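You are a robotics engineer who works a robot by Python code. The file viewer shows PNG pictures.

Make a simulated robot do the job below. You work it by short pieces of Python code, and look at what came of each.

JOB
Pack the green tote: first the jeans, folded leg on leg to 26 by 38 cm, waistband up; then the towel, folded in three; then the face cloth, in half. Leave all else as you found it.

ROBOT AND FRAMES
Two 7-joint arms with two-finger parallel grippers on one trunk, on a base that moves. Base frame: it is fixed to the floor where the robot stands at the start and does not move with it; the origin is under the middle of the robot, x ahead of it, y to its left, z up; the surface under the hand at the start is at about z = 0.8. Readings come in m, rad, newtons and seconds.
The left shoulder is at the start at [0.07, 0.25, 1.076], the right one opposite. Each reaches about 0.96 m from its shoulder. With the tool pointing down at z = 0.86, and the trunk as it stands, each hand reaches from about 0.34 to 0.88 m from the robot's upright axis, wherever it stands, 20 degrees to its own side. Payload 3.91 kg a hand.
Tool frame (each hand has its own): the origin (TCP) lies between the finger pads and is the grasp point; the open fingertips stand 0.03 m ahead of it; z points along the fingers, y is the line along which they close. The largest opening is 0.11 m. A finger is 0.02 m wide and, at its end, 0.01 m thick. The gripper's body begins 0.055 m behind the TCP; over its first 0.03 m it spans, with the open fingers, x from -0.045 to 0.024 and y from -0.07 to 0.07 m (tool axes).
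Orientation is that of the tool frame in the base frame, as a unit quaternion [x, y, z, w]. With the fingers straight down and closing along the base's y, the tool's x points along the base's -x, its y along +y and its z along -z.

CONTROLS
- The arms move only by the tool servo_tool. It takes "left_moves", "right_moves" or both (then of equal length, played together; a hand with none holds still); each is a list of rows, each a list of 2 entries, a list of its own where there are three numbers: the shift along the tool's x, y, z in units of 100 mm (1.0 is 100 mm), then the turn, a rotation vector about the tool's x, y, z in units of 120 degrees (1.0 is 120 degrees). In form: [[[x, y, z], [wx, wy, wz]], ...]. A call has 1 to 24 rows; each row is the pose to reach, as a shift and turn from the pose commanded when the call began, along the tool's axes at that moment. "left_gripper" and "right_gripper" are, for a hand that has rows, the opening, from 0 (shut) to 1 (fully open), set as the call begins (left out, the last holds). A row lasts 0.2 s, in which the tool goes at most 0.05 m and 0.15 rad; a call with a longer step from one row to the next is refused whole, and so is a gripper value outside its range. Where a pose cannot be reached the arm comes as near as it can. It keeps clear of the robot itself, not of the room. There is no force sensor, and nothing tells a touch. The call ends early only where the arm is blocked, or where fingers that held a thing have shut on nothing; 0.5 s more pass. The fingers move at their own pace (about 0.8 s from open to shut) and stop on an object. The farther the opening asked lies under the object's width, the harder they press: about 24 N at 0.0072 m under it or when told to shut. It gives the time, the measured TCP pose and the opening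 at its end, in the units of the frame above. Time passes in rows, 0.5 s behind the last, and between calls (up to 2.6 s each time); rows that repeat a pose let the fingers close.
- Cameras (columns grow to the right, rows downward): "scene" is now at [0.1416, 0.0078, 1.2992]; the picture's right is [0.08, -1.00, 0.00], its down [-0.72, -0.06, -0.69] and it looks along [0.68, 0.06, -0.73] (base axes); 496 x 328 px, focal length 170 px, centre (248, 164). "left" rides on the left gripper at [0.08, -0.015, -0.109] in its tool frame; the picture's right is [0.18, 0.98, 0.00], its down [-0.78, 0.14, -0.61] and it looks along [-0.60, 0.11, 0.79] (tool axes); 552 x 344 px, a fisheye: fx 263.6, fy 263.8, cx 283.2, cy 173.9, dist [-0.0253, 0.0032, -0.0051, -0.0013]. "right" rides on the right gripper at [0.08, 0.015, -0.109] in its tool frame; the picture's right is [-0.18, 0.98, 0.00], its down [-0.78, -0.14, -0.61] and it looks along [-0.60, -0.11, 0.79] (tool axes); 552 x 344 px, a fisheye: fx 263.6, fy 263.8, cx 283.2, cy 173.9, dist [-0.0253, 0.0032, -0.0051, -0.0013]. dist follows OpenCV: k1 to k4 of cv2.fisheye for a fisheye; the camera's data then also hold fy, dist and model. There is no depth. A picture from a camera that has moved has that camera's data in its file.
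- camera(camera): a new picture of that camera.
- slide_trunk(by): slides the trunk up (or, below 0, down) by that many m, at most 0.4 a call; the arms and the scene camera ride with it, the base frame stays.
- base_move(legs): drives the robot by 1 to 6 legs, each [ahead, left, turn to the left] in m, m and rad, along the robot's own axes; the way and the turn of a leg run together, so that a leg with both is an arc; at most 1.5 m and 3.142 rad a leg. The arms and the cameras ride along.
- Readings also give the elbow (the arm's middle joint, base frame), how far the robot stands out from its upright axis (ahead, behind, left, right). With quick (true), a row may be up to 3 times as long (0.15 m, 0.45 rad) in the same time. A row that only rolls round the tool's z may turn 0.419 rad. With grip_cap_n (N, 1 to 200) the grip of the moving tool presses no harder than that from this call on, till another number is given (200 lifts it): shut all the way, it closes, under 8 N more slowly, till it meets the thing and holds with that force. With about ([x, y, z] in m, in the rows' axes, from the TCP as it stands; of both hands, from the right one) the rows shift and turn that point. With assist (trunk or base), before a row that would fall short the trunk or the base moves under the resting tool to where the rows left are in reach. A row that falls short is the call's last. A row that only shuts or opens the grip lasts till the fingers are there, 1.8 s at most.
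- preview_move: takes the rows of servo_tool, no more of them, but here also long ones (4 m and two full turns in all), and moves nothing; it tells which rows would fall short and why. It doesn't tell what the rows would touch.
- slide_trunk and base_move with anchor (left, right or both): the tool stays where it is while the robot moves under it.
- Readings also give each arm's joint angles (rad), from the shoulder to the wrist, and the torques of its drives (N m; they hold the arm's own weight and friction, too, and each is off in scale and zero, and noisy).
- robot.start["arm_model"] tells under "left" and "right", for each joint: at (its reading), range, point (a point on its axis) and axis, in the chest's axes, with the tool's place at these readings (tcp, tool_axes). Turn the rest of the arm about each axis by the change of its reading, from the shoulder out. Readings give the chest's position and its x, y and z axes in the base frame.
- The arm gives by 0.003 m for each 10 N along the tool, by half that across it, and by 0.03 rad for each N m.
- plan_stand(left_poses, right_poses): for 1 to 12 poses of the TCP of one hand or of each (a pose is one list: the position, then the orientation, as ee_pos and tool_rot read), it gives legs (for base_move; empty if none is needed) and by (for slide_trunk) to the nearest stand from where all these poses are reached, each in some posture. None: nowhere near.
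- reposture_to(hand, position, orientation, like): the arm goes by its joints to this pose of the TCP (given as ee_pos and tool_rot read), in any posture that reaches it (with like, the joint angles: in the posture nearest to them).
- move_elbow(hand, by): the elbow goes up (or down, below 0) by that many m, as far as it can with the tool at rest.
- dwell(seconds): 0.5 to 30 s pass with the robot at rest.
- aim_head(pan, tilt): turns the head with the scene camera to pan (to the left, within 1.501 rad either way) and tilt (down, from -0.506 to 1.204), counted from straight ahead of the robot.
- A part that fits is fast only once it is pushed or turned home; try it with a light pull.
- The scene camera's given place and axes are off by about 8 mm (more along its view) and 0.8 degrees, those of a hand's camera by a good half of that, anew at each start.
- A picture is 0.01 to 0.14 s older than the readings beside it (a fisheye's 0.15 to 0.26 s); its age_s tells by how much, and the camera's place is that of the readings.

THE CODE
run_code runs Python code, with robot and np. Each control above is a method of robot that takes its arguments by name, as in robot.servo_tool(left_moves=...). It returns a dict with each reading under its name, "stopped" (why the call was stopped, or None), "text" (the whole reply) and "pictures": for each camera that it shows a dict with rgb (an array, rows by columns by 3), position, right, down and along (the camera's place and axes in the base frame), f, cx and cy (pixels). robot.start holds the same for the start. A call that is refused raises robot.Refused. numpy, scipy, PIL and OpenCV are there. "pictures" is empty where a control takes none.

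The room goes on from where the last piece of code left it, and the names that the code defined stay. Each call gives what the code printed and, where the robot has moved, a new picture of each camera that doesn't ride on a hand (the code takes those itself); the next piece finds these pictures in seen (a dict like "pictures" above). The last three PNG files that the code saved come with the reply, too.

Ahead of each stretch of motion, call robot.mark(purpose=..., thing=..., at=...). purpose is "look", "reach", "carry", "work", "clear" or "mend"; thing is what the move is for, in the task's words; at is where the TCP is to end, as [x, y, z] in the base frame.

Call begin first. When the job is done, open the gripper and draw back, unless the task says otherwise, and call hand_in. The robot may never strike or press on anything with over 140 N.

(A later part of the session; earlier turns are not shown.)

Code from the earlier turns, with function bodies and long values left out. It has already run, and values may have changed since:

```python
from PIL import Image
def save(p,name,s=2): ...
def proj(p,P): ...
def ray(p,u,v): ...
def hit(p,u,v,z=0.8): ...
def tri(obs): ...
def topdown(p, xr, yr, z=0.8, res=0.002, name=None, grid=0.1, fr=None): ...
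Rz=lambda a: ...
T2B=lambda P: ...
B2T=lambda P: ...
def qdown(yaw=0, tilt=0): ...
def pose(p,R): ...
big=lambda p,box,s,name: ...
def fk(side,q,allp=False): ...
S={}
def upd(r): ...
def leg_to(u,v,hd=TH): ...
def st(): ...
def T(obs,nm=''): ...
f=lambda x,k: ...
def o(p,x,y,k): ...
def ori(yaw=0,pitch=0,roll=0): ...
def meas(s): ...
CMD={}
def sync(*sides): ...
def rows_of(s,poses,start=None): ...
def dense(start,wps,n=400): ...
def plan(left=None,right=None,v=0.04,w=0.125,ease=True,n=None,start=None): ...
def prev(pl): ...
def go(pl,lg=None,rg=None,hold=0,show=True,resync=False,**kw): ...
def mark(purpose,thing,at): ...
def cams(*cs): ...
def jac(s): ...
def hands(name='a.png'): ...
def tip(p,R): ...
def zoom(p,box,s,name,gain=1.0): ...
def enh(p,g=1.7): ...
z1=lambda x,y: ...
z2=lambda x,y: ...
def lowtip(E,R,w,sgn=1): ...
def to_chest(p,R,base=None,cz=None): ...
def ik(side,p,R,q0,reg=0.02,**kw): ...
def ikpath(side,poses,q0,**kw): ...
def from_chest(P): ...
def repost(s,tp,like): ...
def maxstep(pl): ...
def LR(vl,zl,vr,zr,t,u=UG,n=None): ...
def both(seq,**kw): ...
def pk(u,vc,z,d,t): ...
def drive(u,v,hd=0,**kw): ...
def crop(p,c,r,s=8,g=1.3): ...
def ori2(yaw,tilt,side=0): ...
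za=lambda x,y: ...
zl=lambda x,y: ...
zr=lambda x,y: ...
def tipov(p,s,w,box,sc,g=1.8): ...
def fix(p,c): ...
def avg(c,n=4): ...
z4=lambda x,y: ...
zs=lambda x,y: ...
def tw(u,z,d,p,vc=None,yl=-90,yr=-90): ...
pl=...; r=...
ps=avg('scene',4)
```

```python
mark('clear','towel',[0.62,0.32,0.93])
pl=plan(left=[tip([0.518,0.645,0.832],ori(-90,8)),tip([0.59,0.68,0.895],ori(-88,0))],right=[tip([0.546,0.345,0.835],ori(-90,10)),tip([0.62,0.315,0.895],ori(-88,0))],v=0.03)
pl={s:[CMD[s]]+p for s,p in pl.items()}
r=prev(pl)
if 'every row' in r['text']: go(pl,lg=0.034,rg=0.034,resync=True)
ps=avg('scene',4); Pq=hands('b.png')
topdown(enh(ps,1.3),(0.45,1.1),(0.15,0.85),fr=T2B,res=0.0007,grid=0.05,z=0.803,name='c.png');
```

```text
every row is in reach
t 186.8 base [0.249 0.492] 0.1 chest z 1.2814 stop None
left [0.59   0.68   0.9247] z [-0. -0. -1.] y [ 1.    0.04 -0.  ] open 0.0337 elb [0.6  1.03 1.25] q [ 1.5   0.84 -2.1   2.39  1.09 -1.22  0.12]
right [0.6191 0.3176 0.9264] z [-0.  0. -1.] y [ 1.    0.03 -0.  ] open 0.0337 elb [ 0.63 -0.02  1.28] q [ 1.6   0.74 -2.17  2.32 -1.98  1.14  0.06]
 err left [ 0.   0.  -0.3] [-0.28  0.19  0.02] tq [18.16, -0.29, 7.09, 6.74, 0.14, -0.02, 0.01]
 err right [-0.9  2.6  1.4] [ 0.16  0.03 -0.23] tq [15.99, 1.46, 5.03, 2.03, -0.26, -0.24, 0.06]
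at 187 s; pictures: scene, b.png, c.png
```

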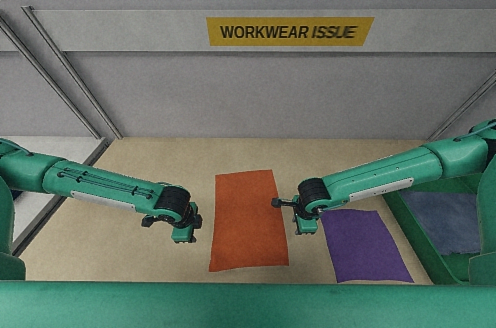

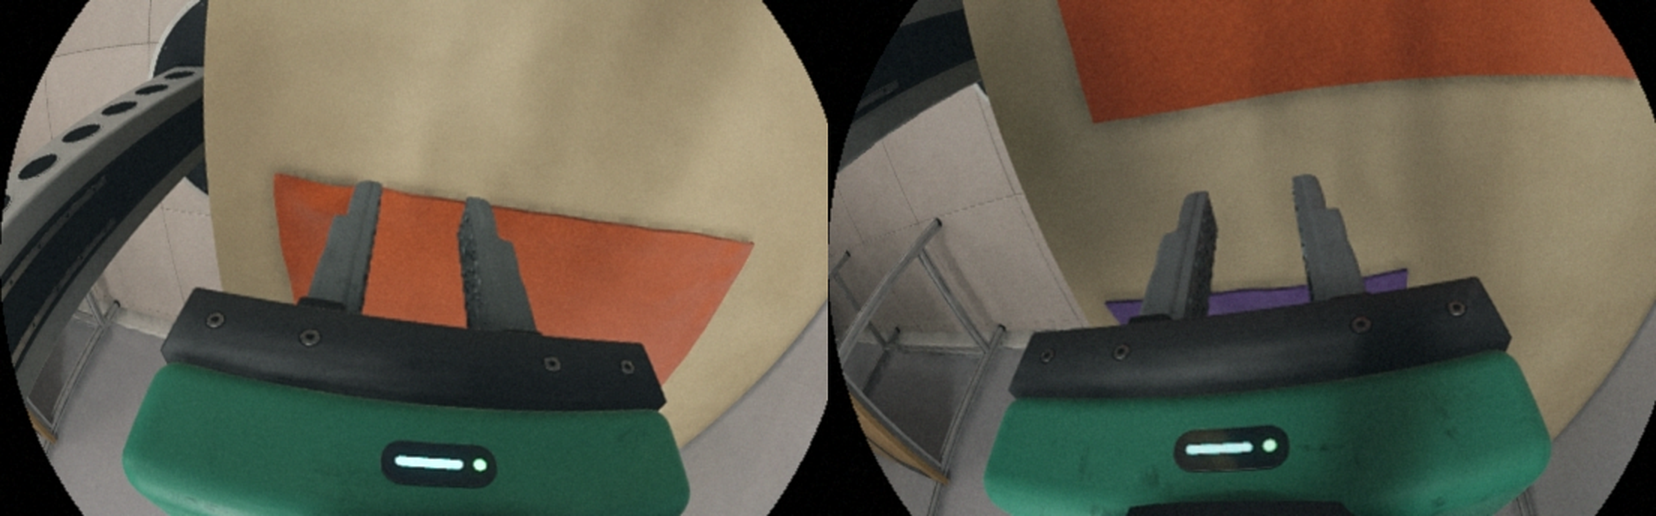

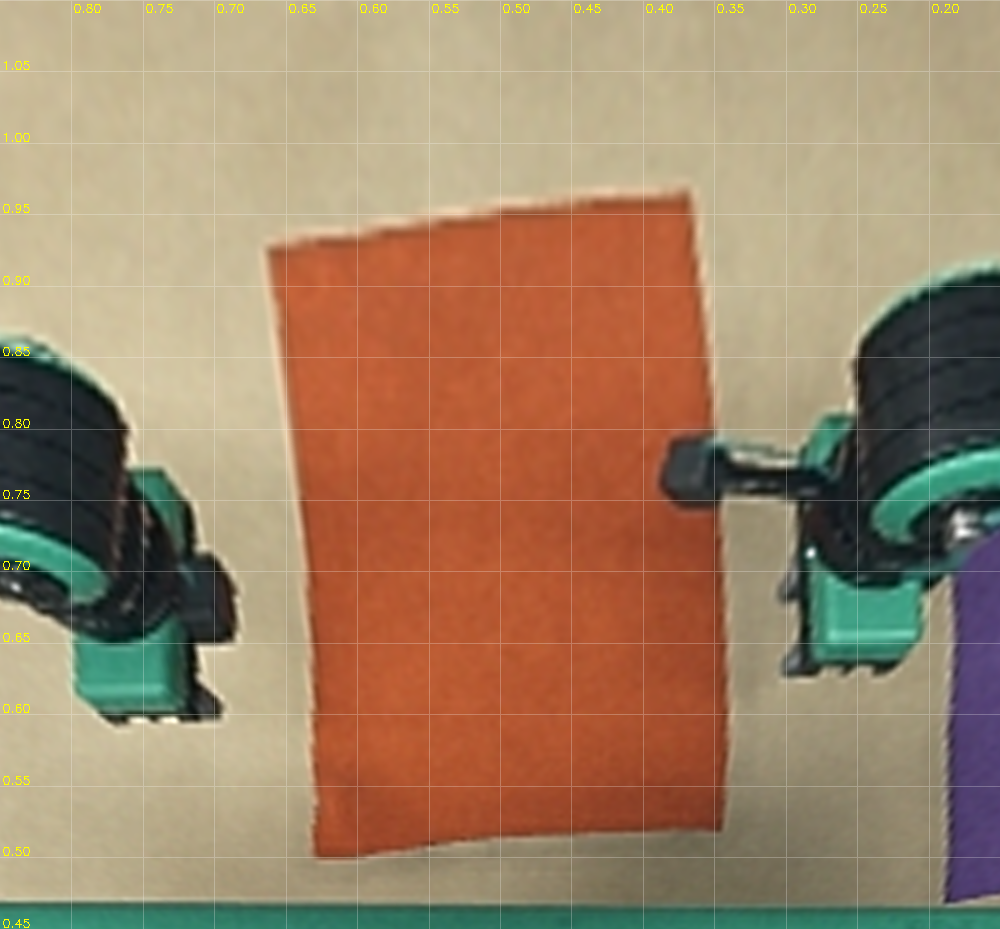

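```python
mark('reach','towel',[0.53,0.367,0.87])
pl=plan(left=[tip([0.53,0.625,0.865],ori(-87,0)),tip([0.511,0.610,0.835],ori(-86,0))],right=[tip([0.55,0.355,0.865],ori(-87,0)),tip([0.529,0.367,0.835],ori(-87,0))],v=0.03)
r=prev(pl)
if 'every row' in r['text']: go(pl,lg=0.03,rg=0.03,resync=True)
def hmap(cl,cr,z=0.803,half=0.07,name='c.png',g=1.4):
    P={'left':avg('left',2),'right':avg('right',2)}
    ims=[topdown(enh(P[s],g),(c[0]-half,c[0]+half),(c[1]-half,c[1]+half),fr=T2B,res=half/300,grid=0.02,z=z)[:598,:598] for s,c in(('left',cl),('right',cr))]
    Image.fromarray(np.hstack(ims)).save(name); return P
Pq=hmap((0.52,0.61),(0.53,0.37))
```

```text
every row is in reach
t 189.2 base [0.249 0.492] 0.1 chest z 1.2817 stop None
left [0.5127 0.6099 0.8641] z [ 0.01  0.   -1.  ] y [1.   0.07 0.01] open 0.0299 elb [0.64 0.94 1.16] q [ 1.24  0.56 -2.12  2.38  0.82 -1.33  0.49]
right [0.529  0.3667 0.8643] z [-0.  0. -1.] y [ 1.    0.05 -0.  ] open 0.0299 elb [0.66 0.05 1.2 ] q [ 1.36  0.53 -2.22  2.36 -2.28  1.22  0.41]
 err left [ 1.7 -0.1 -0.9] [ 0.07 -0.32 -0.26] tq [16.66, -0.35, 6.05, 9.26, 0.04, 0.04, -0.04]
 err right [-0.  -0.3 -0.7] [ 0.19  0.29 -0.25] tq [16.55, 2.92, 3.46, 4.77, -0.07, -0.16, -0.04]
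at 189 s; pictures: scene, c.png
```

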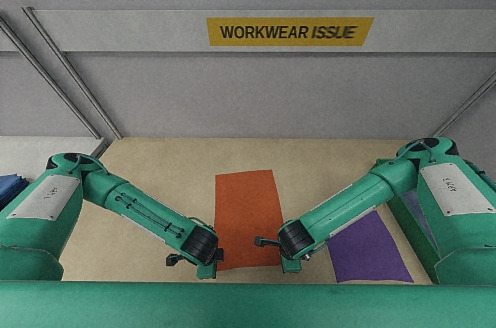

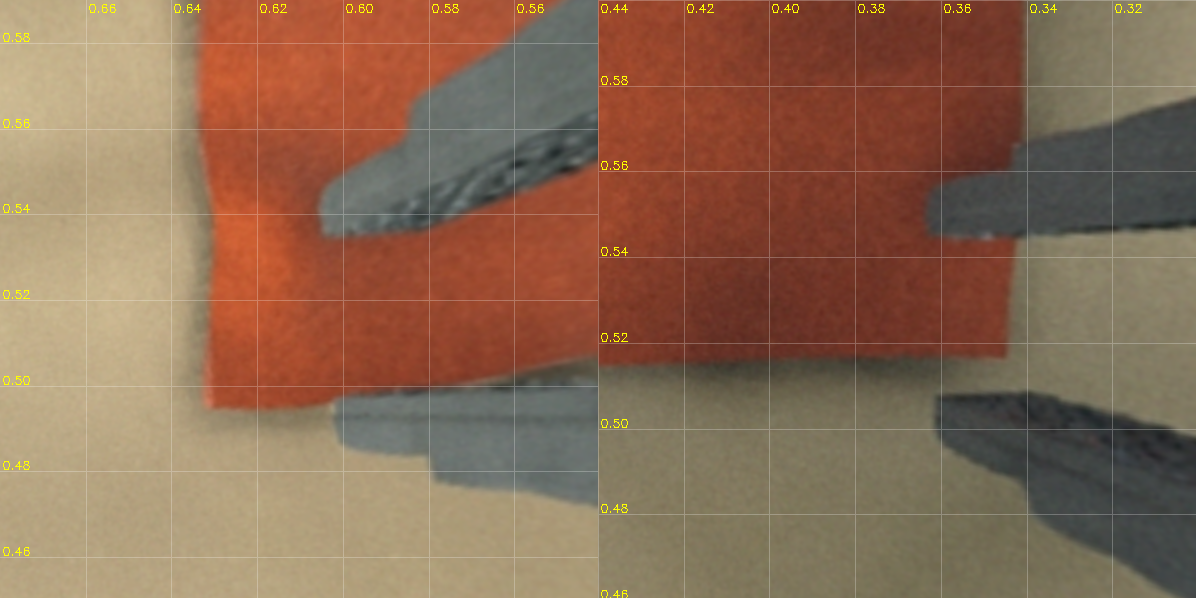

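```python
def pinch2(pl_,pr_,Rl,Rr,dl,dr,zt=0.7975,cap=25):
    go(plan(left=[tip([*pl_,zt],Rl)],right=[tip([*pr_,zt],Rr)],v=0.02))
    pl=plan(left=[tip([pl_[0]+dl[0],pl_[1]+dl[1],zt],Rl)],right=[tip([pr_[0]+dr[0],pr_[1]+dr[1],zt],Rr)],n=3,ease=False)
    go(pl,lg=0,rg=0,hold=1,grip_cap_n=cap)
mark('work','towel',[0.54,0.366,0.83])
pinch2((0.507,0.611),(0.528,0.366),ori(-86),ori(-87),(0.012,0.001),(0.012,0))
Pq=hands('a.png')
```

```text
t 190.1 base [0.249 0.492] 0.1 chest z 1.2824 stop None
left [0.507  0.6104 0.8314] z [ 0.01  0.   -1.  ] y [1.   0.08 0.01] open 0.0299 elb [0.64 0.94 1.14] q [ 1.18  0.55 -2.17  2.32  0.74 -1.3   0.51]
right [0.528  0.3654 0.8313] z [ 0.01  0.   -1.  ] y [1.   0.06 0.01] open 0.0299 elb [0.66 0.05 1.17] q [ 1.29  0.52 -2.25  2.3  -2.36  1.2   0.4 ]
 err left [ 0.  -0.6  3.9] [ 0.26 -0.44  0.31] tq [13.43, 0.77, 2.24, 7.29, 0.57, 0.3, 0.02]
 err right [-0.  -0.6  3.8] [ 0.13 -0.64  0.33] tq [13.27, 3.07, 1.77, 2.76, -0.18, -0.43, 0.07]
t 191.6 base [0.249 0.492] 0.1 chest z 1.2817 stop None
left [0.5173 0.6116 0.8316] z [-0. -0. -1.] y [ 1.    0.07 -0.  ] open 0.0044 elb [0.64 0.94 1.15] q [ 1.2   0.56 -2.16  2.31  0.78 -1.27  0.47]
right [0.539  0.3663 0.8314] z [ 0.  0. -1.] y [1.   0.06 0.  ] open 0.0048 elb [0.66 0.05 1.18] q [ 1.31  0.53 -2.23  2.27 -2.32  1.17  0.36]
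 err left [-1.7 -0.4  4.1] [-0.1   0.06  0.15] tq [16.6, 2.53, 3.17, 4.02, -0.37, -0.28, 0.01]
 err right [-1.   0.3  3.9] [ 0.03 -0.16  0.49] tq [14.64, 3.86, 1.55, 1.08, -0.48, 0.24, 0.07]
at 192 s; pictures: scene, a.png
```

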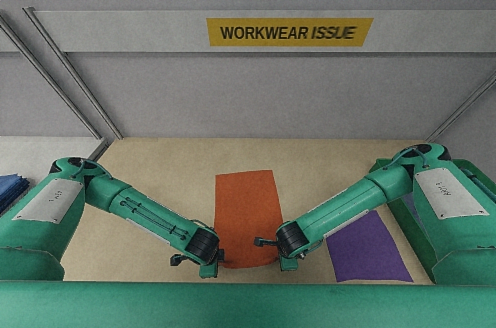

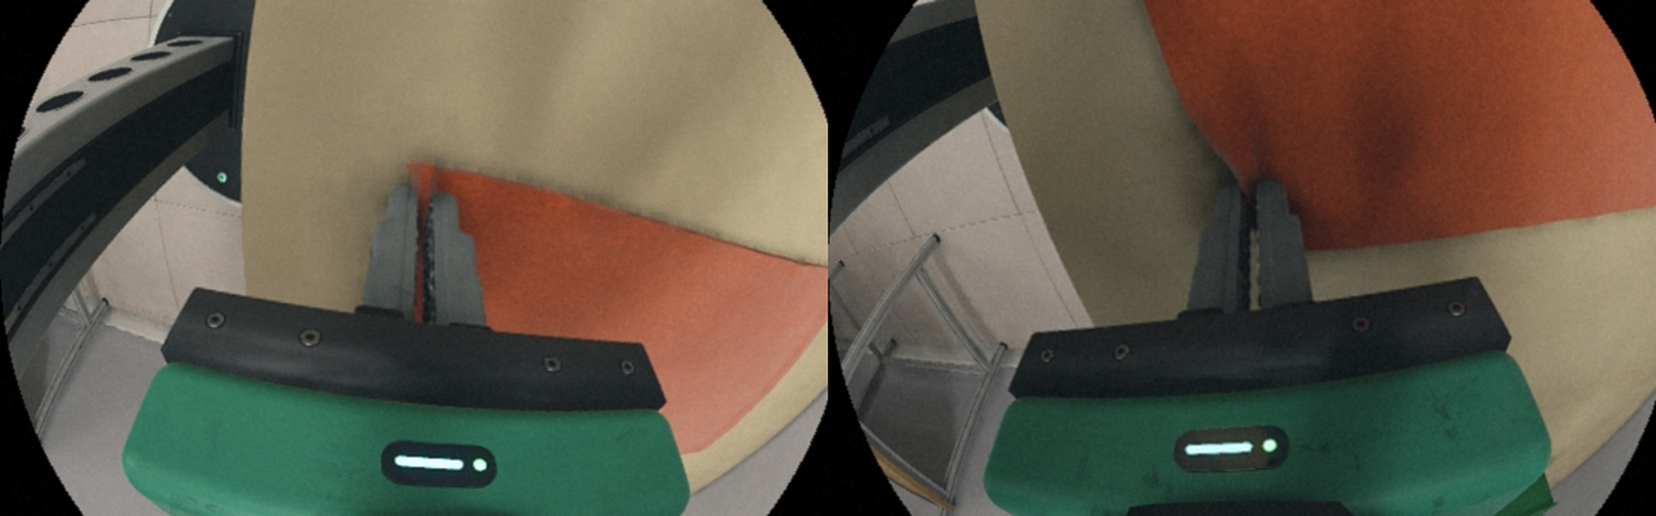

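```python
def arc(p0,p1,yaw,pitches,hs=(0.058,0.102,0.062,0.02),fs=(0.14,0.5,0.84,1.0),z0=0.80):
    p0=np.array(p0); p1=np.array(p1)
    return [tip([*(p0+(p1-p0)*f_),z0+h],ori(yaw,pt)) for f_,h,pt in zip(fs,hs,pitches)]
mark('work','towel',[0.793,0.372,0.84])
pl=plan(left=arc((0.519,0.612),(0.743,0.618),-85,(0,-14,-34,-46)),right=arc((0.54,0.366),(0.772,0.372),-85,(0,-14,-34,-46)),v=0.028)
r=prev(pl)
if 'every row' in r['text']: go(pl)
ps=avg('scene',4); Pq=hands('b.png')
topdown(enh(ps,1.3),(0.55,1.05),(0.25,0.75),fr=T2B,res=0.0006,grid=0.05,z=0.805,name='c.png');
```

```text
every row is in reach
t 195.1 base [0.249 0.492] 0.1 chest z 1.2807 stop None
left [0.7638 0.6186 0.8408] z [-0.72 -0.   -0.7 ] y [ 0.69  0.1  -0.71] open 0.0041 elb [0.68 0.86 1.15] q [ 1.25  0.35 -1.88  1.18  2.03 -1.63 -0.71]
right [0.7946 0.3723 0.842 ] z [-0.71 -0.   -0.7 ] y [ 0.7   0.09 -0.71] open 0.0034 elb [0.69 0.15 1.17] q [ 1.29  0.27 -1.96  1.03 -1.03  1.63 -0.97]
 err left [-0.8  0.6 -0. ] [ 0.24 -0.12  0.43] tq [27.61, -0.61, 8.12, 2.78, 0.6, -0.35, 0.04]
 err right [1.  0.3 1.2] [-0.08 -0.36 -0.03] tq [24.73, 1.24, 5.48, -0.73, 0.29, 0.5, -0.06]
at 195 s; pictures: scene, b.png, c.png
```

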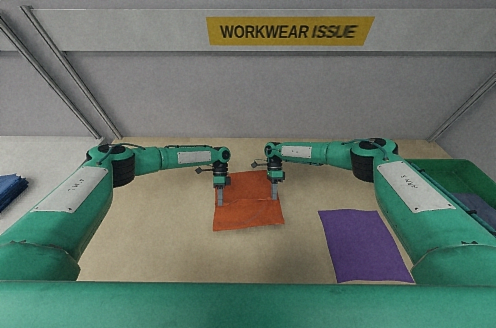

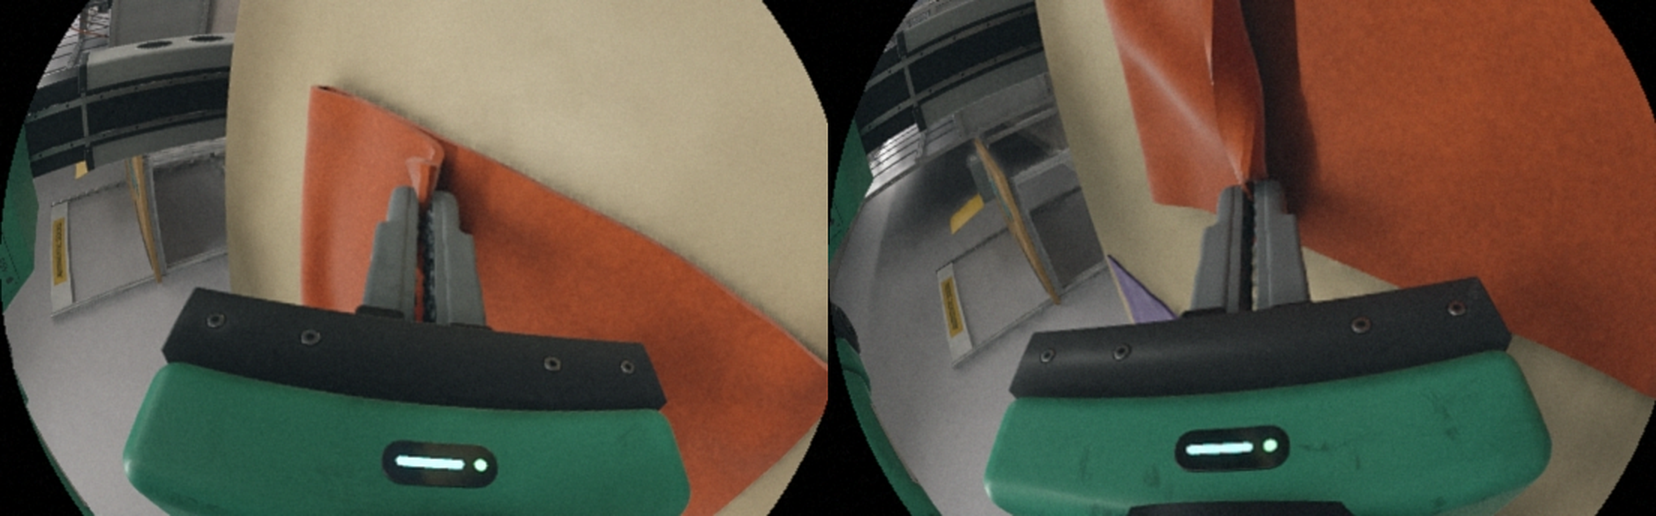

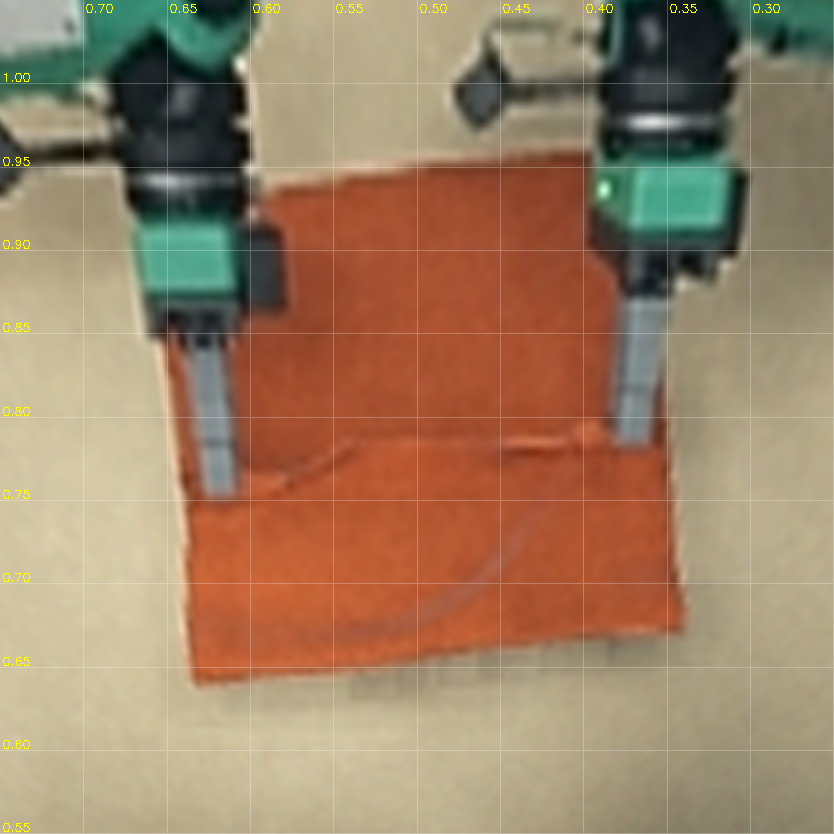

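```python
mark('clear','towel',[0.947,0.39,0.87])
pl=plan(left=[tip([0.74,0.618,0.819],ori(-85,-46))],right=[tip([0.768,0.372,0.819],ori(-85,-46))],n=1)
pl2=plan(left=[tip([0.775,0.621,0.842],ori(-85,-40)),tip([0.85,0.632,0.872],ori(-84,-15)),tip([0.917,0.640,0.838],ori(-83,0))],right=[tip([0.803,0.375,0.842],ori(-85,-40)),tip([0.885,0.384,0.872],ori(-85,-15)),tip([0.952,0.389,0.838],ori(-86,0))],v=0.03,start={s:p[-1] for s,p in pl.items()})
pl={s:pl[s]*2+pl2[s] for s in pl}
r=prev(pl)
if 'every row' in r['text']: go(pl,lg=0.028,rg=0.028,resync=True)
Pq=hmap((0.91,0.64),(0.94,0.39),name='b.png'); ps=avg('scene',4)
topdown(enh(ps,1.3),(0.55,1.05),(0.25,0.75),fr=T2B,res=0.0006,grid=0.05,z=0.805,name='c.png');
```

```text
every row is in reach
t 198.3 base [0.249 0.492] 0.1 chest z 1.2806 stop None
left [0.917  0.6413 0.8677] z [-0. -0. -1.] y [ 0.99  0.13 -0.  ] open 0.0282 elb [0.68 0.89 1.22] q [ 1.42  0.42 -1.92  1.28  1.55 -1.13 -0.56]
right [0.9525 0.3904 0.8703] z [ 0.01  0.   -1.  ] y [1.   0.07 0.01] open 0.0282 elb [0.71 0.16 1.23] q [ 1.46  0.25 -2.02  1.09 -1.44  1.09 -0.81]
 err left [-0.   1.3 -0.3] [-0.04  0.16  0.25] tq [29.04, 0.44, 9.22, 1.87, 0.05, 0.0, 0.03]
 err right [0.5 1.4 2.3] [ 0.07 -0.32  0.15] tq [26.3, 2.49, 5.75, -1.82, -0.23, -0.08, 0.05]
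at 198 s; pictures: scene, b.png, c.png
```

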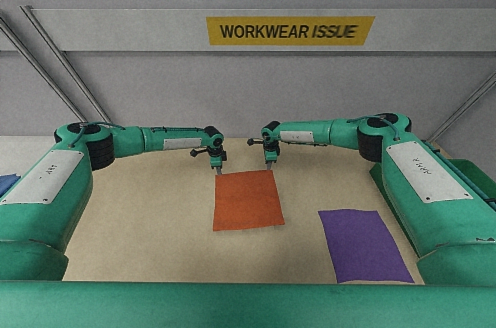

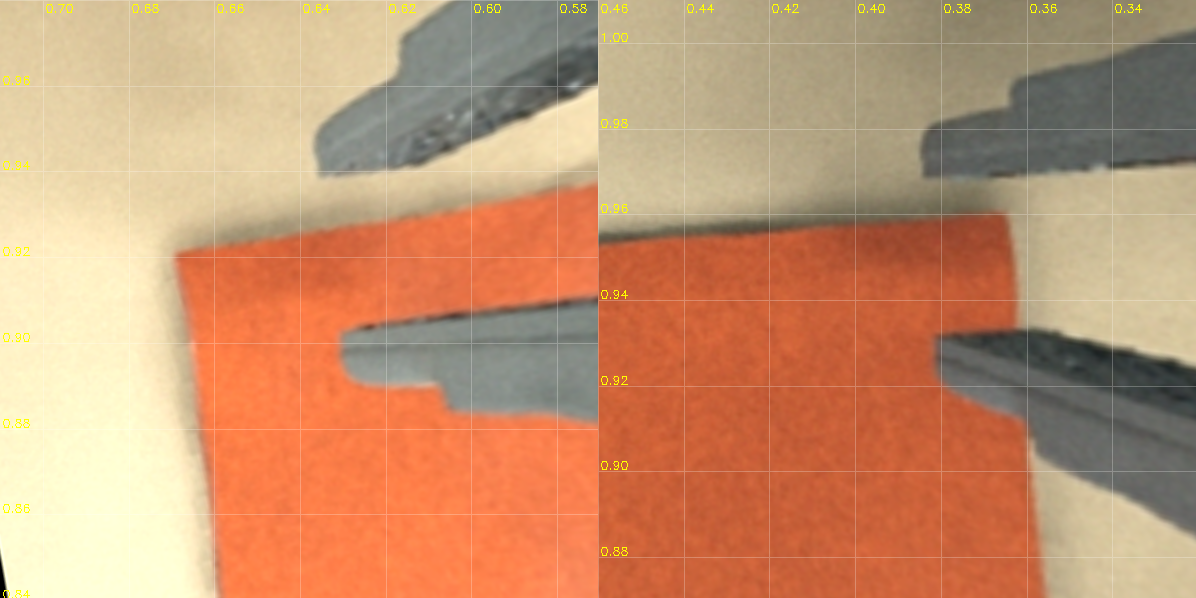

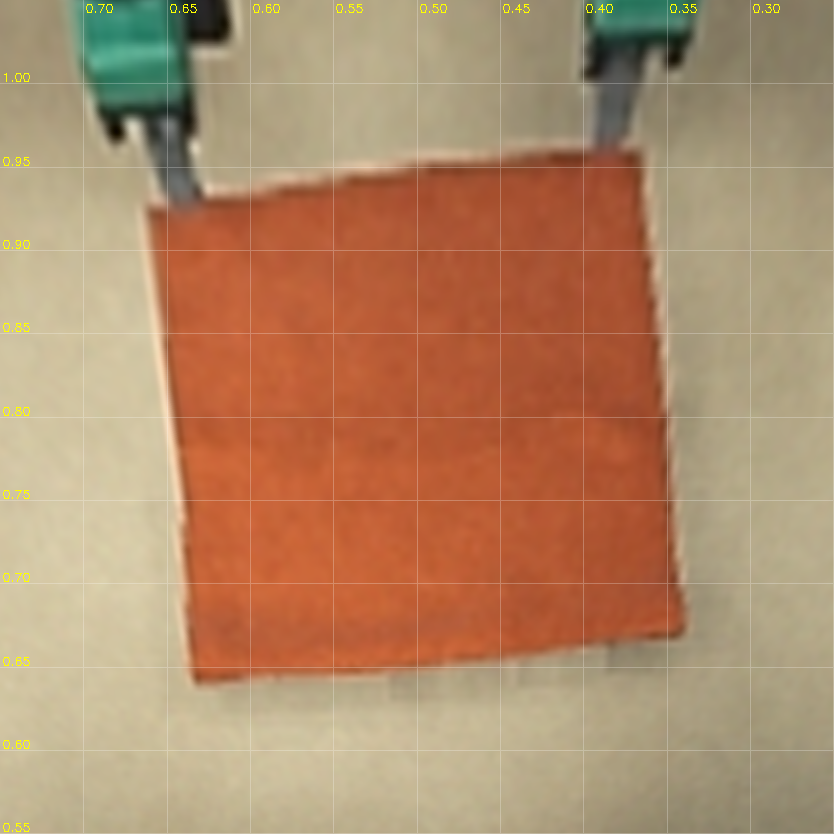

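```python
mark('work','towel',[0.937,0.385,0.83])
pinch2((0.914,0.646),(0.949,0.385),ori(-83),ori(-85),(-0.012,-0.001),(-0.012,-0.001))
ok=S['left_opening']>0.0015 and S['right_opening']>0.0015
mark('work','towel',[0.675,0.359,0.846])
hs=(0.058,0.103,0.066,0.025)
pl=plan(left=arc((0.902,0.645),(0.668,0.617),-84,(0,12,30,40),hs),right=arc((0.937,0.384),(0.698,0.359),-84,(0,12,30,40),hs),v=0.028)
r=prev(pl)
if ok and 'every row' in r['text']: go(pl)
ps=avg('scene',4); Pq=hands('b.png')
topdown(enh(ps,1.3),(0.55,1.05),(0.25,0.75),fr=T2B,res=0.0006,grid=0.05,z=0.808,name='c.png');
```

```text
t 199.5 base [0.249 0.492] 0.1 chest z 1.2806 stop None
left [0.914  0.646  0.8311] z [ 0. -0. -1.] y [0.99 0.12 0.  ] open 0.0282 elb [0.68 0.88 1.2 ] q [ 1.36  0.41 -1.92  1.23  1.52 -1.09 -0.58]
right [0.9484 0.3851 0.8307] z [ 0.  0. -1.] y [1.   0.09 0.  ] open 0.0279 elb [0.71 0.17 1.2 ] q [ 1.4   0.23 -2.03  1.02 -1.46  1.05 -0.86]
 err left [-0.  -0.   3.6] [-0.12 -0.2   0.09] tq [24.81, -0.67, 7.09, 1.33, -0.03, -0.09, 0.0]
 err right [-0.6  0.1  3.2] [-0.    0.    0.21] tq [21.39, 1.45, 3.31, -1.66, -0.13, 0.13, -0.1]
t 200.5 base [0.249 0.492] 0.1 chest z 1.2818 stop None
left [0.903  0.6448 0.831 ] z [ 0.  0. -1.] y [0.99 0.12 0.  ] open 0.0044 elb [0.68 0.89 1.2 ] q [ 1.37  0.42 -1.95  1.28  1.51 -1.08 -0.54]
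right [0.9384 0.3841 0.8308] z [ 0.  0. -1.] y [1.   0.09 0.  ] open 0.0037 elb [0.7  0.16 1.21] q [ 1.4   0.26 -2.04  1.08 -1.48  1.04 -0.82]
 err left [ 1.  -0.2  3.5] [ 0.2  -0.12  0.09] tq [23.62, 0.44, 5.8, 2.14, 0.19, -0.22, 0.01]
 err right [1.4 0.1 3.3] [ 0.1  -0.06  0.21] tq [20.74, 1.92, 2.94, -1.74, -0.11, 0.18, -0.12]
every row is in reach
t 204.0 base [0.249 0.492] 0.1 chest z 1.28 stop None
left [0.6481 0.617  0.8479] z [ 0.64 -0.   -0.77] y [0.76 0.1  0.64] open 0.0031 elb [0.64 0.93 1.15] q [ 1.22  0.54 -2.23  2.24  0.11 -1.52  0.65]
right [0.6783 0.3598 0.8487] z [ 0.64 -0.01 -0.77] y [0.77 0.11 0.63] open 0.0037 elb [0.71 0.14 1.25] q [ 1.54  0.28 -2.56  2.2  -2.86  1.36  0.82]
 err left [-0.6 -0.  -0.1] [-0.02  0.17 -0.1 ] tq [18.36, 0.57, 5.66, 7.88, -0.39, -0.27, -0.03]
 err right [-0.4  0.8  0.7] [-0.48  0.33 -0.17] tq [18.68, 2.58, 2.93, 2.54, -0.32, 0.4, -0.01]
at 204 s; pictures: scene, b.png, c.png
```

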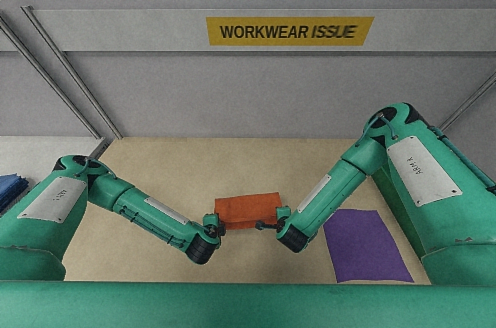

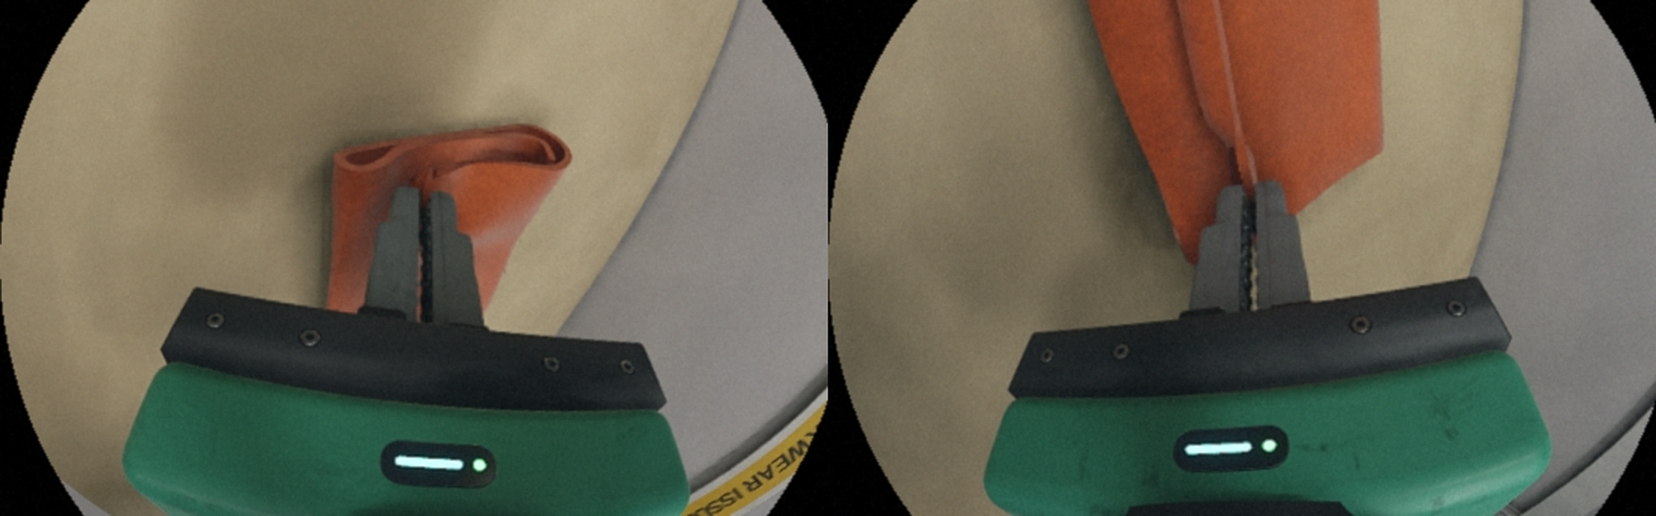

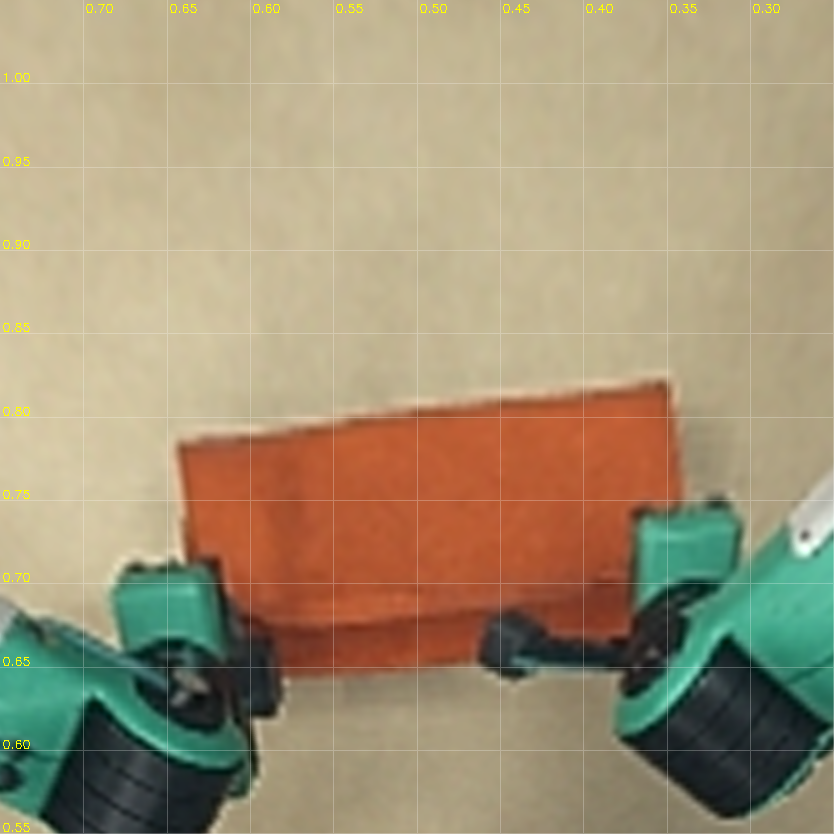

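```python
mark('clear','towel',[0.743,0.36,0.885])
pl=plan(left=[tip([0.643,0.622,0.846],ori(-84,34)),tip([0.64,0.64,0.885],ori(-60,14))],right=[tip([0.674,0.353,0.846],ori(-86,32)),tip([0.672,0.34,0.885],ori(-110,14))],v=0.028,w=0.14,ease=False)
pl={s:[CMD[s]]+p for s,p in pl.items()}
pl2=plan(left=[tip([0.68,0.635,0.885],ori(-25,3,-3)),tip([0.713,0.622,0.855],ori(6,0,-5))],right=[tip([0.712,0.348,0.885],ori(-145,3,3)),tip([0.743,0.361,0.855],ori(-174,0,5))],v=0.03,w=0.14,start={s:p[-1] for s,p in pl.items()},ease=False)
r=prev({s:pl[s]+pl2[s] for s in pl})
if 'every row' in r['text']:
    go(pl,lg=0.026,rg=0.026,show=False); mark('reach','towel',[0.743,0.36,0.885]); go(pl2,lg=0.048,rg=0.048,resync=True)
Pq=hmap((0.712,0.62),(0.745,0.365),name='b.png',half=0.1,z=0.806); ps=avg('scene',4)
topdown(enh(ps,1.3),(0.55,1.05),(0.25,0.75),fr=T2B,res=0.0006,grid=0.05,z=0.808,name='c.png');
```

```text
every row is in reach
t 209.2 base [0.249 0.492] 0.1 chest z 1.2809 stop None
left [0.7124 0.6244 0.885 ] z [-0.   -0.09 -1.  ] y [-0.1   0.99 -0.09] open 0.0479 elb [0.61 0.99 1.16] q [ 1.18  0.71 -1.69  2.    1.16 -1.28  1.44]
right [0.7429 0.3586 0.8846] z [-0.    0.08 -1.  ] y [ 0.11 -0.99 -0.08] open 0.0476 elb [0.65 0.01 1.22] q [ 1.4   0.65 -1.92  1.91 -1.86  1.12  1.23]
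 err left [-0.6 -0.2  0.1] [ 0.05  0.02 -0.27] tq [21.07, 1.28, 9.52, 5.72, 0.22, 0.06, -0.01]
 err right [-0.1  0.2 -0.3] [-0.44  0.11  0.1 ] tq [19.74, 3.08, 6.67, 1.19, -0.13, -0.33, -0.02]
at 209 s; pictures: scene, b.png, c.png
```

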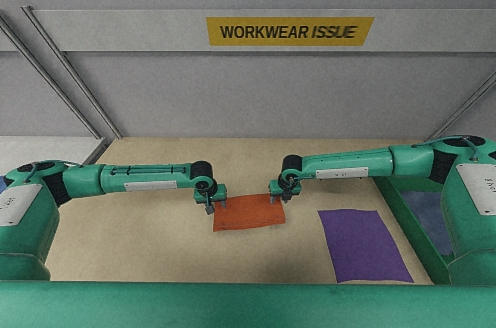

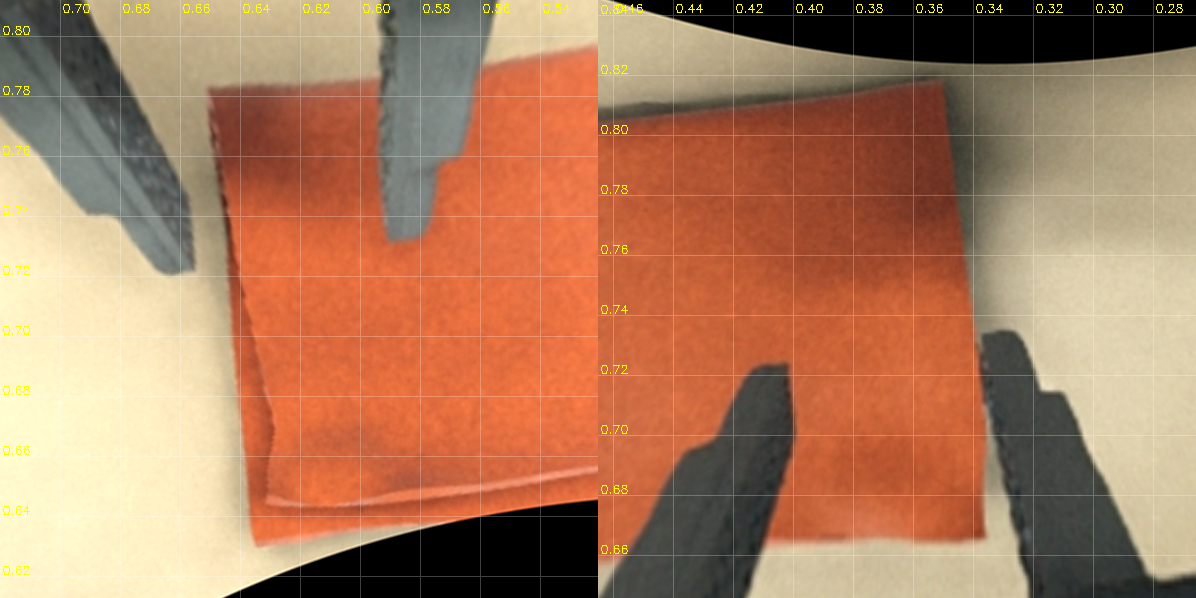

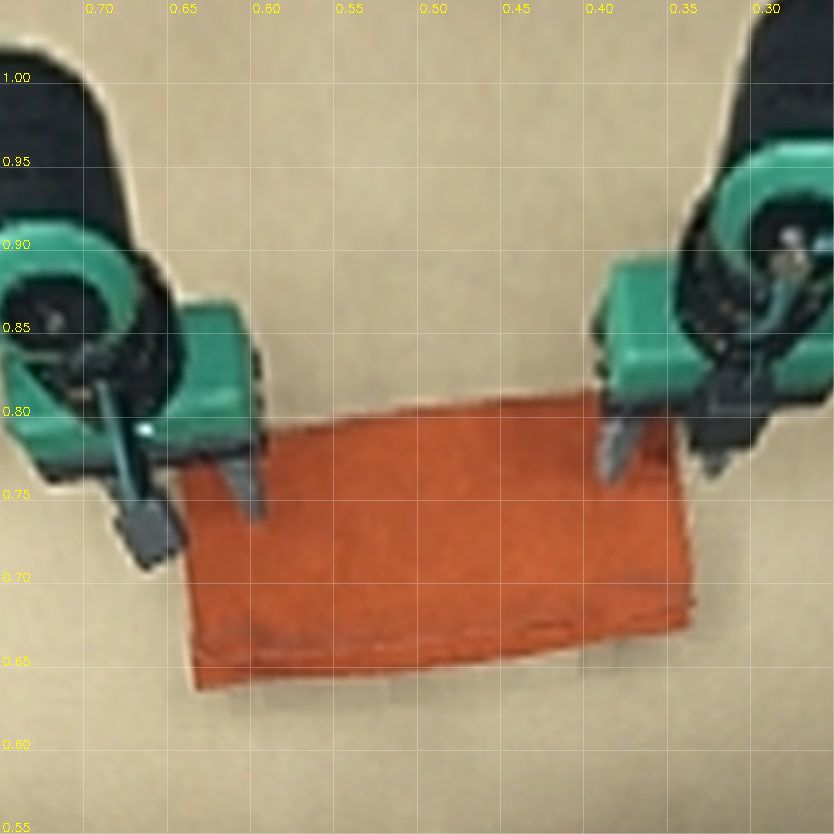

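```python
mark('work','towel',[0.737,0.378,0.83])
pinch2((0.710,0.6235),(0.739,0.360),ori(6,0,-5),ori(-174,0,5),(0.002,-0.019),(-0.002,0.019),zt=0.799,cap=30)
Pq=hands('a.png')
```

```text
t 210.5 base [0.249 0.492] 0.1 chest z 1.2815 stop None
left [0.7105 0.6263 0.8324] z [ 0.01 -0.09 -1.  ] y [-0.11  0.99 -0.09] open 0.0476 elb [0.6  0.98 1.13] q [ 1.1   0.7  -1.72  1.92  1.08 -1.2   1.42]
right [0.7395 0.3578 0.8329] z [ 0.   0.1 -1. ] y [ 0.11 -0.99 -0.09] open 0.0476 elb [0.64 0.02 1.19] q [ 1.32  0.62 -1.96  1.84 -1.92  1.03  1.23]
 err left [0.5 0.2 3.5] [-0.34 -0.28  0.33] tq [15.49, 2.01, 4.86, 4.68, 0.33, 0.08, -0.11]
 err right [0.5 0.4 4. ] [ 0.47 -0.27  0.08] tq [15.49, 2.62, 3.36, 1.61, -0.04, -0.25, -0.07]
t 211.7 base [0.249 0.492] 0.1 chest z 1.2811 stop None
left [0.713  0.6077 0.8341] z [ 0.   -0.09 -1.  ] y [-0.1   0.99 -0.09] open 0.0078 elb [0.61 0.97 1.13] q [ 1.1   0.65 -1.7   1.9   1.08 -1.22  1.44]
right [0.7376 0.3755 0.8341] z [ 0.01  0.09 -1.  ] y [ 0.11 -0.99 -0.09] open 0.0139 elb [0.65 0.03 1.19] q [ 1.31  0.59 -1.95  1.83 -1.93  1.04  1.26]
 err left [1.  0.6 5.2] [-0.26 -0.16 -0.03] tq [15.17, 0.34, 4.2, 3.53, -0.1, 0.36, -0.1]
 err right [ 0.6 -0.9  5.2] [ 0.36 -0.29  0.06] tq [13.85, 0.81, 2.52, 1.0, 0.1, -0.48, -0.07]
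at 212 s; pictures: scene, a.png
```

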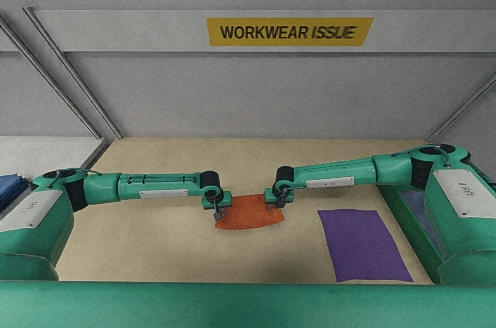

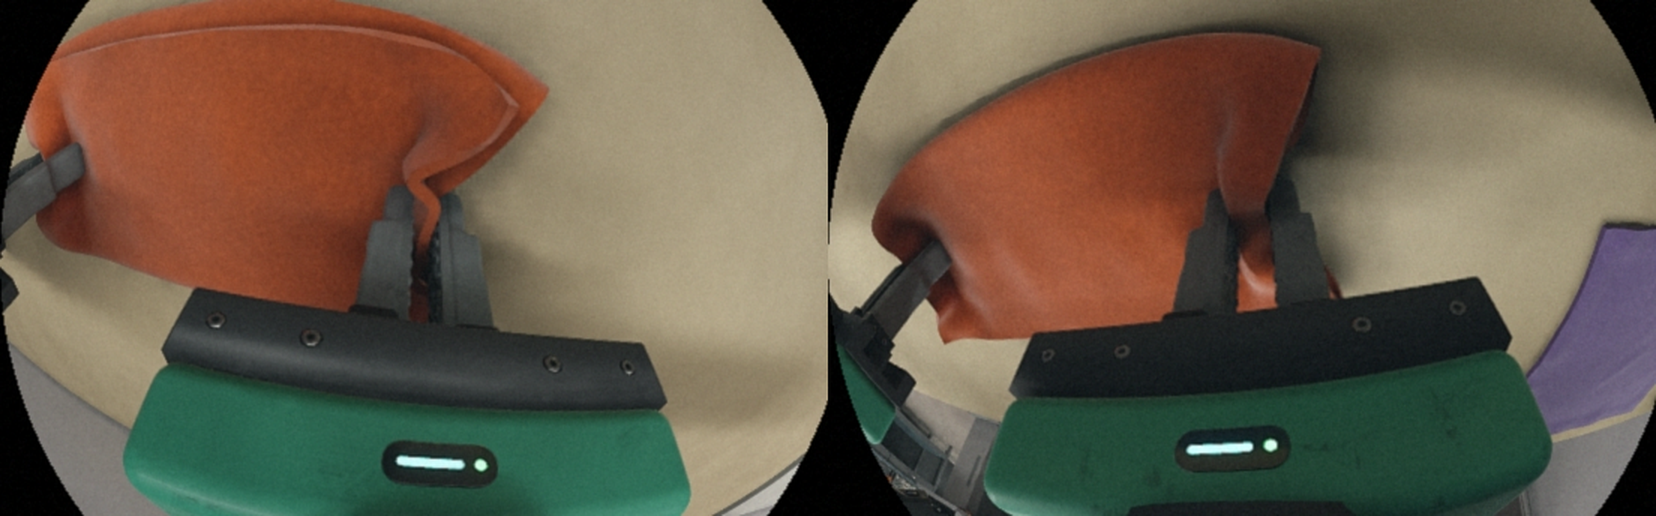

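```python
st()
import inspect
hands('h.png')
```

```text
t 211.7 base [0.249 0.492] 0.1 chest z 1.2811 stop None
left [0.713  0.6077 0.8341] z [ 0.   -0.09 -1.  ] y [-0.1   0.99 -0.09] open 0.0078 elb [0.61 0.97 1.13] q [ 1.1   0.65 -1.7   1.9   1.08 -1.22  1.44]
right [0.7376 0.3755 0.8341] z [ 0.01  0.09 -1.  ] y [ 0.11 -0.99 -0.09] open 0.0139 elb [0.65 0.03 1.19] q [ 1.31  0.59 -1.95  1.83 -1.93  1.04  1.26]
at 212 s; pictures: h.png
```

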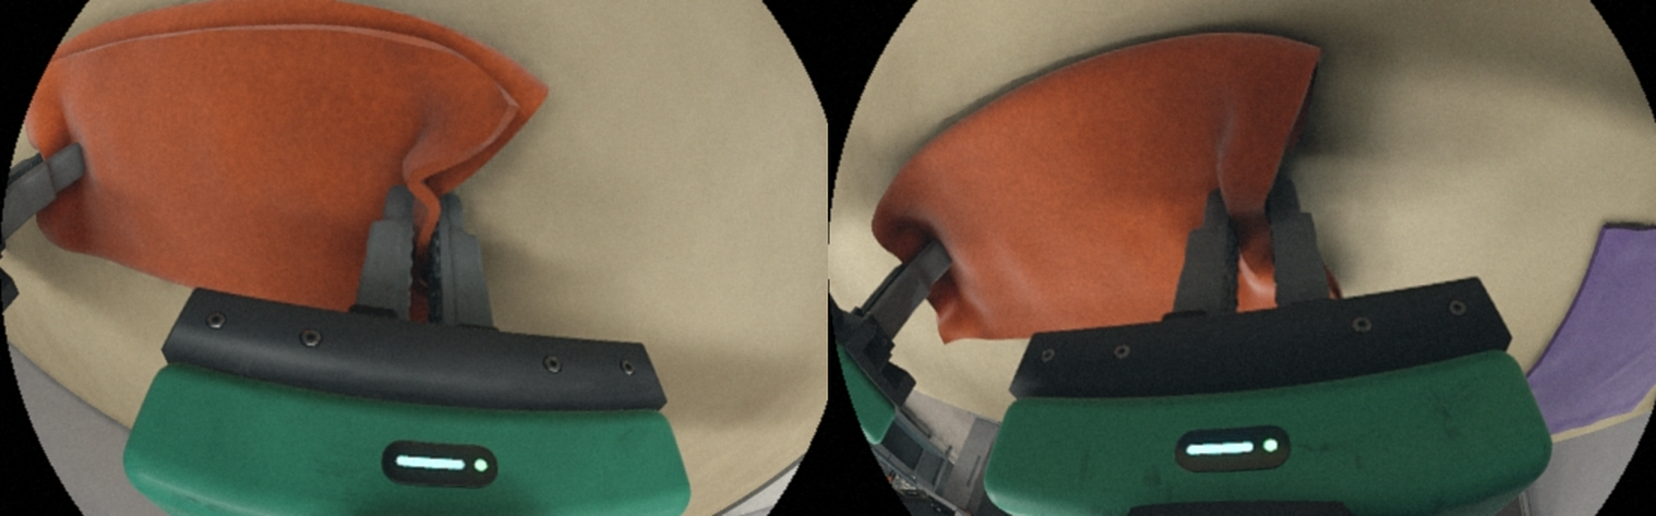

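```python
pL=avg('left',6); zoom(pL,(220,20,380,230),5,'a.png',1.5)
pS=avg('scene',6); zoom(pS,(150,90,350,240),6,'b.png',1.3)
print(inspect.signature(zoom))
```

```text
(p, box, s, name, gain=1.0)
at 212 s; pictures: a.png, b.png
```

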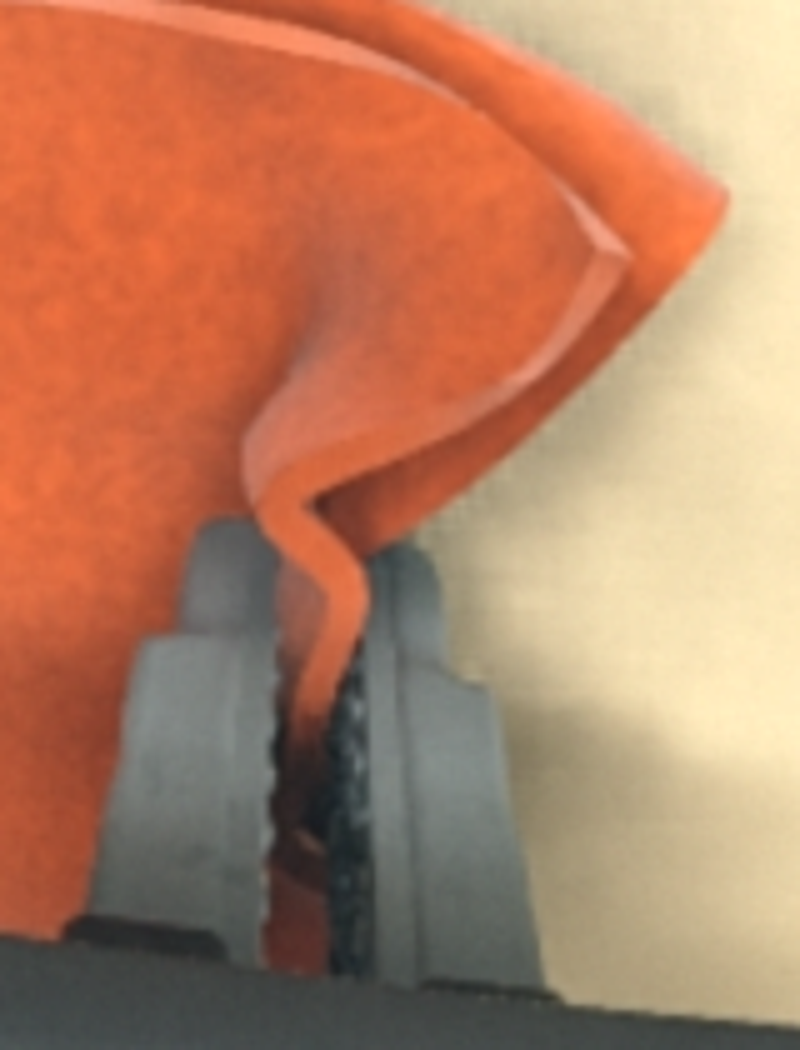

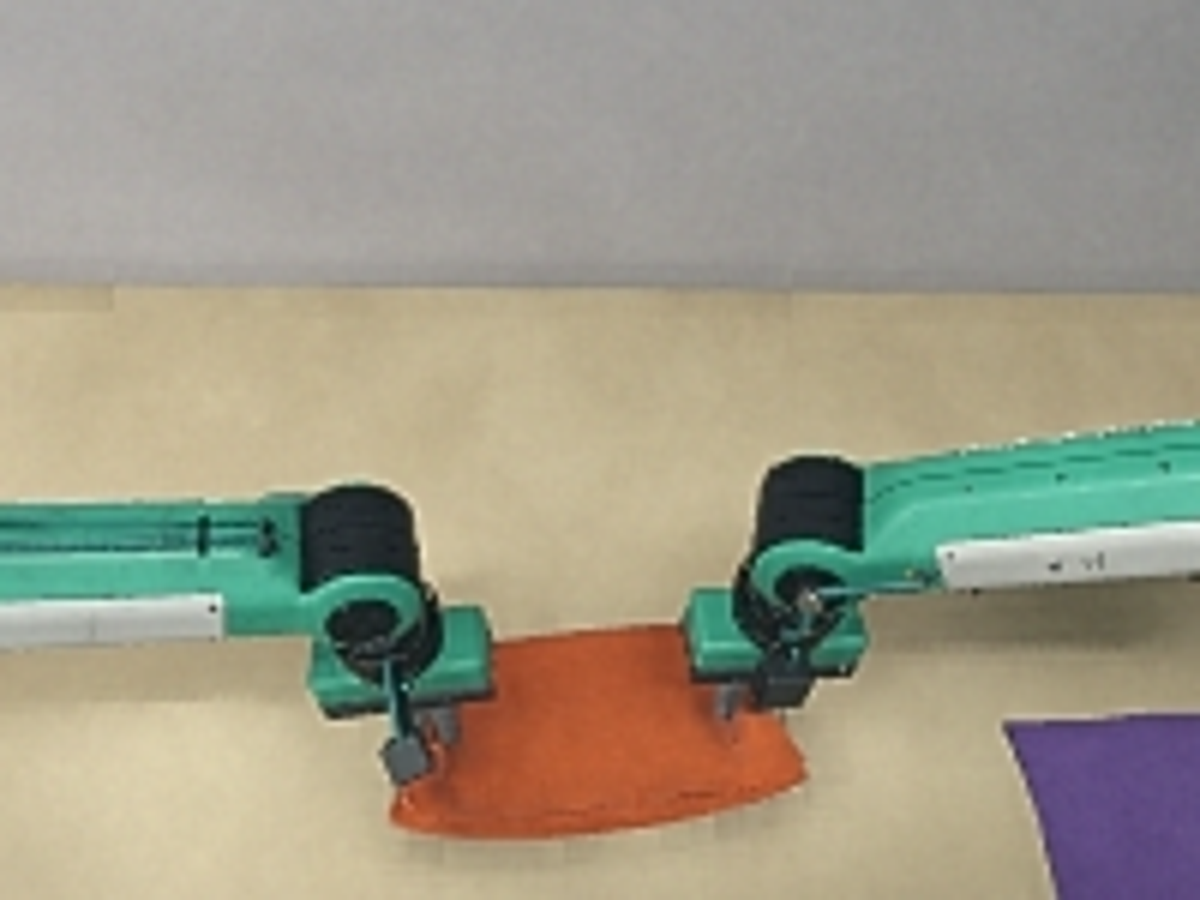

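```python
mark('carry','towel',[0.72,0.49,1.02])
def pky(u,vc,z,d,t,yaw):
    c,s=np.cos(np.radians(yaw)),np.sin(np.radians(yaw))
    return (tip([u-s*d/2,vc+c*d/2,z],ori(yaw,0,-t)), tip([u+s*d/2,vc-c*d/2,z],ori(-180+yaw,0,t)))
pl=both([pky(0.7245,0.492,0.825,0.227,6,6),pky(0.722,0.492,0.875,0.229,10,4)],v=0.02)
r=prev(pl); print(len(pl['left']))
if 'every row' in r['text']:
    go(pl); hands('h.png'); pS=avg('scene',4); zoom(pS,(150,90,350,240),6,'b.png',1.3)
```

```text
every row is in reach
5
t 213.4 base [0.249 0.492] 0.1 chest z 1.2812 stop None
left [0.7137 0.6122 0.9042] z [ 0.   -0.18 -0.98] y [-0.08  0.98 -0.17] open 0.0071 elb [0.6  0.99 1.16] q [ 1.18  0.74 -1.65  2.02  1.2  -1.23  1.39]
right [0.7302 0.3715 0.9041] z [-0.    0.17 -0.98] y [ 0.07 -0.98 -0.17] open 0.0136 elb [0.64 0.   1.22] q [ 1.4   0.69 -1.89  1.98 -1.84  1.07  1.28]
 err left [-0.3  0.8 -0.3] [-0.08 -0.    0.31] tq [20.21, 1.15, 8.92, 5.42, 0.06, 0.16, -0.02]
 err right [ 0.2 -1.  -0.4] [-0.03  0.01 -0.05] tq [18.84, 2.38, 6.61, 1.81, -0.3, -0.27, 0.02]
at 214 s; pictures: scene, h.png, b.png
```

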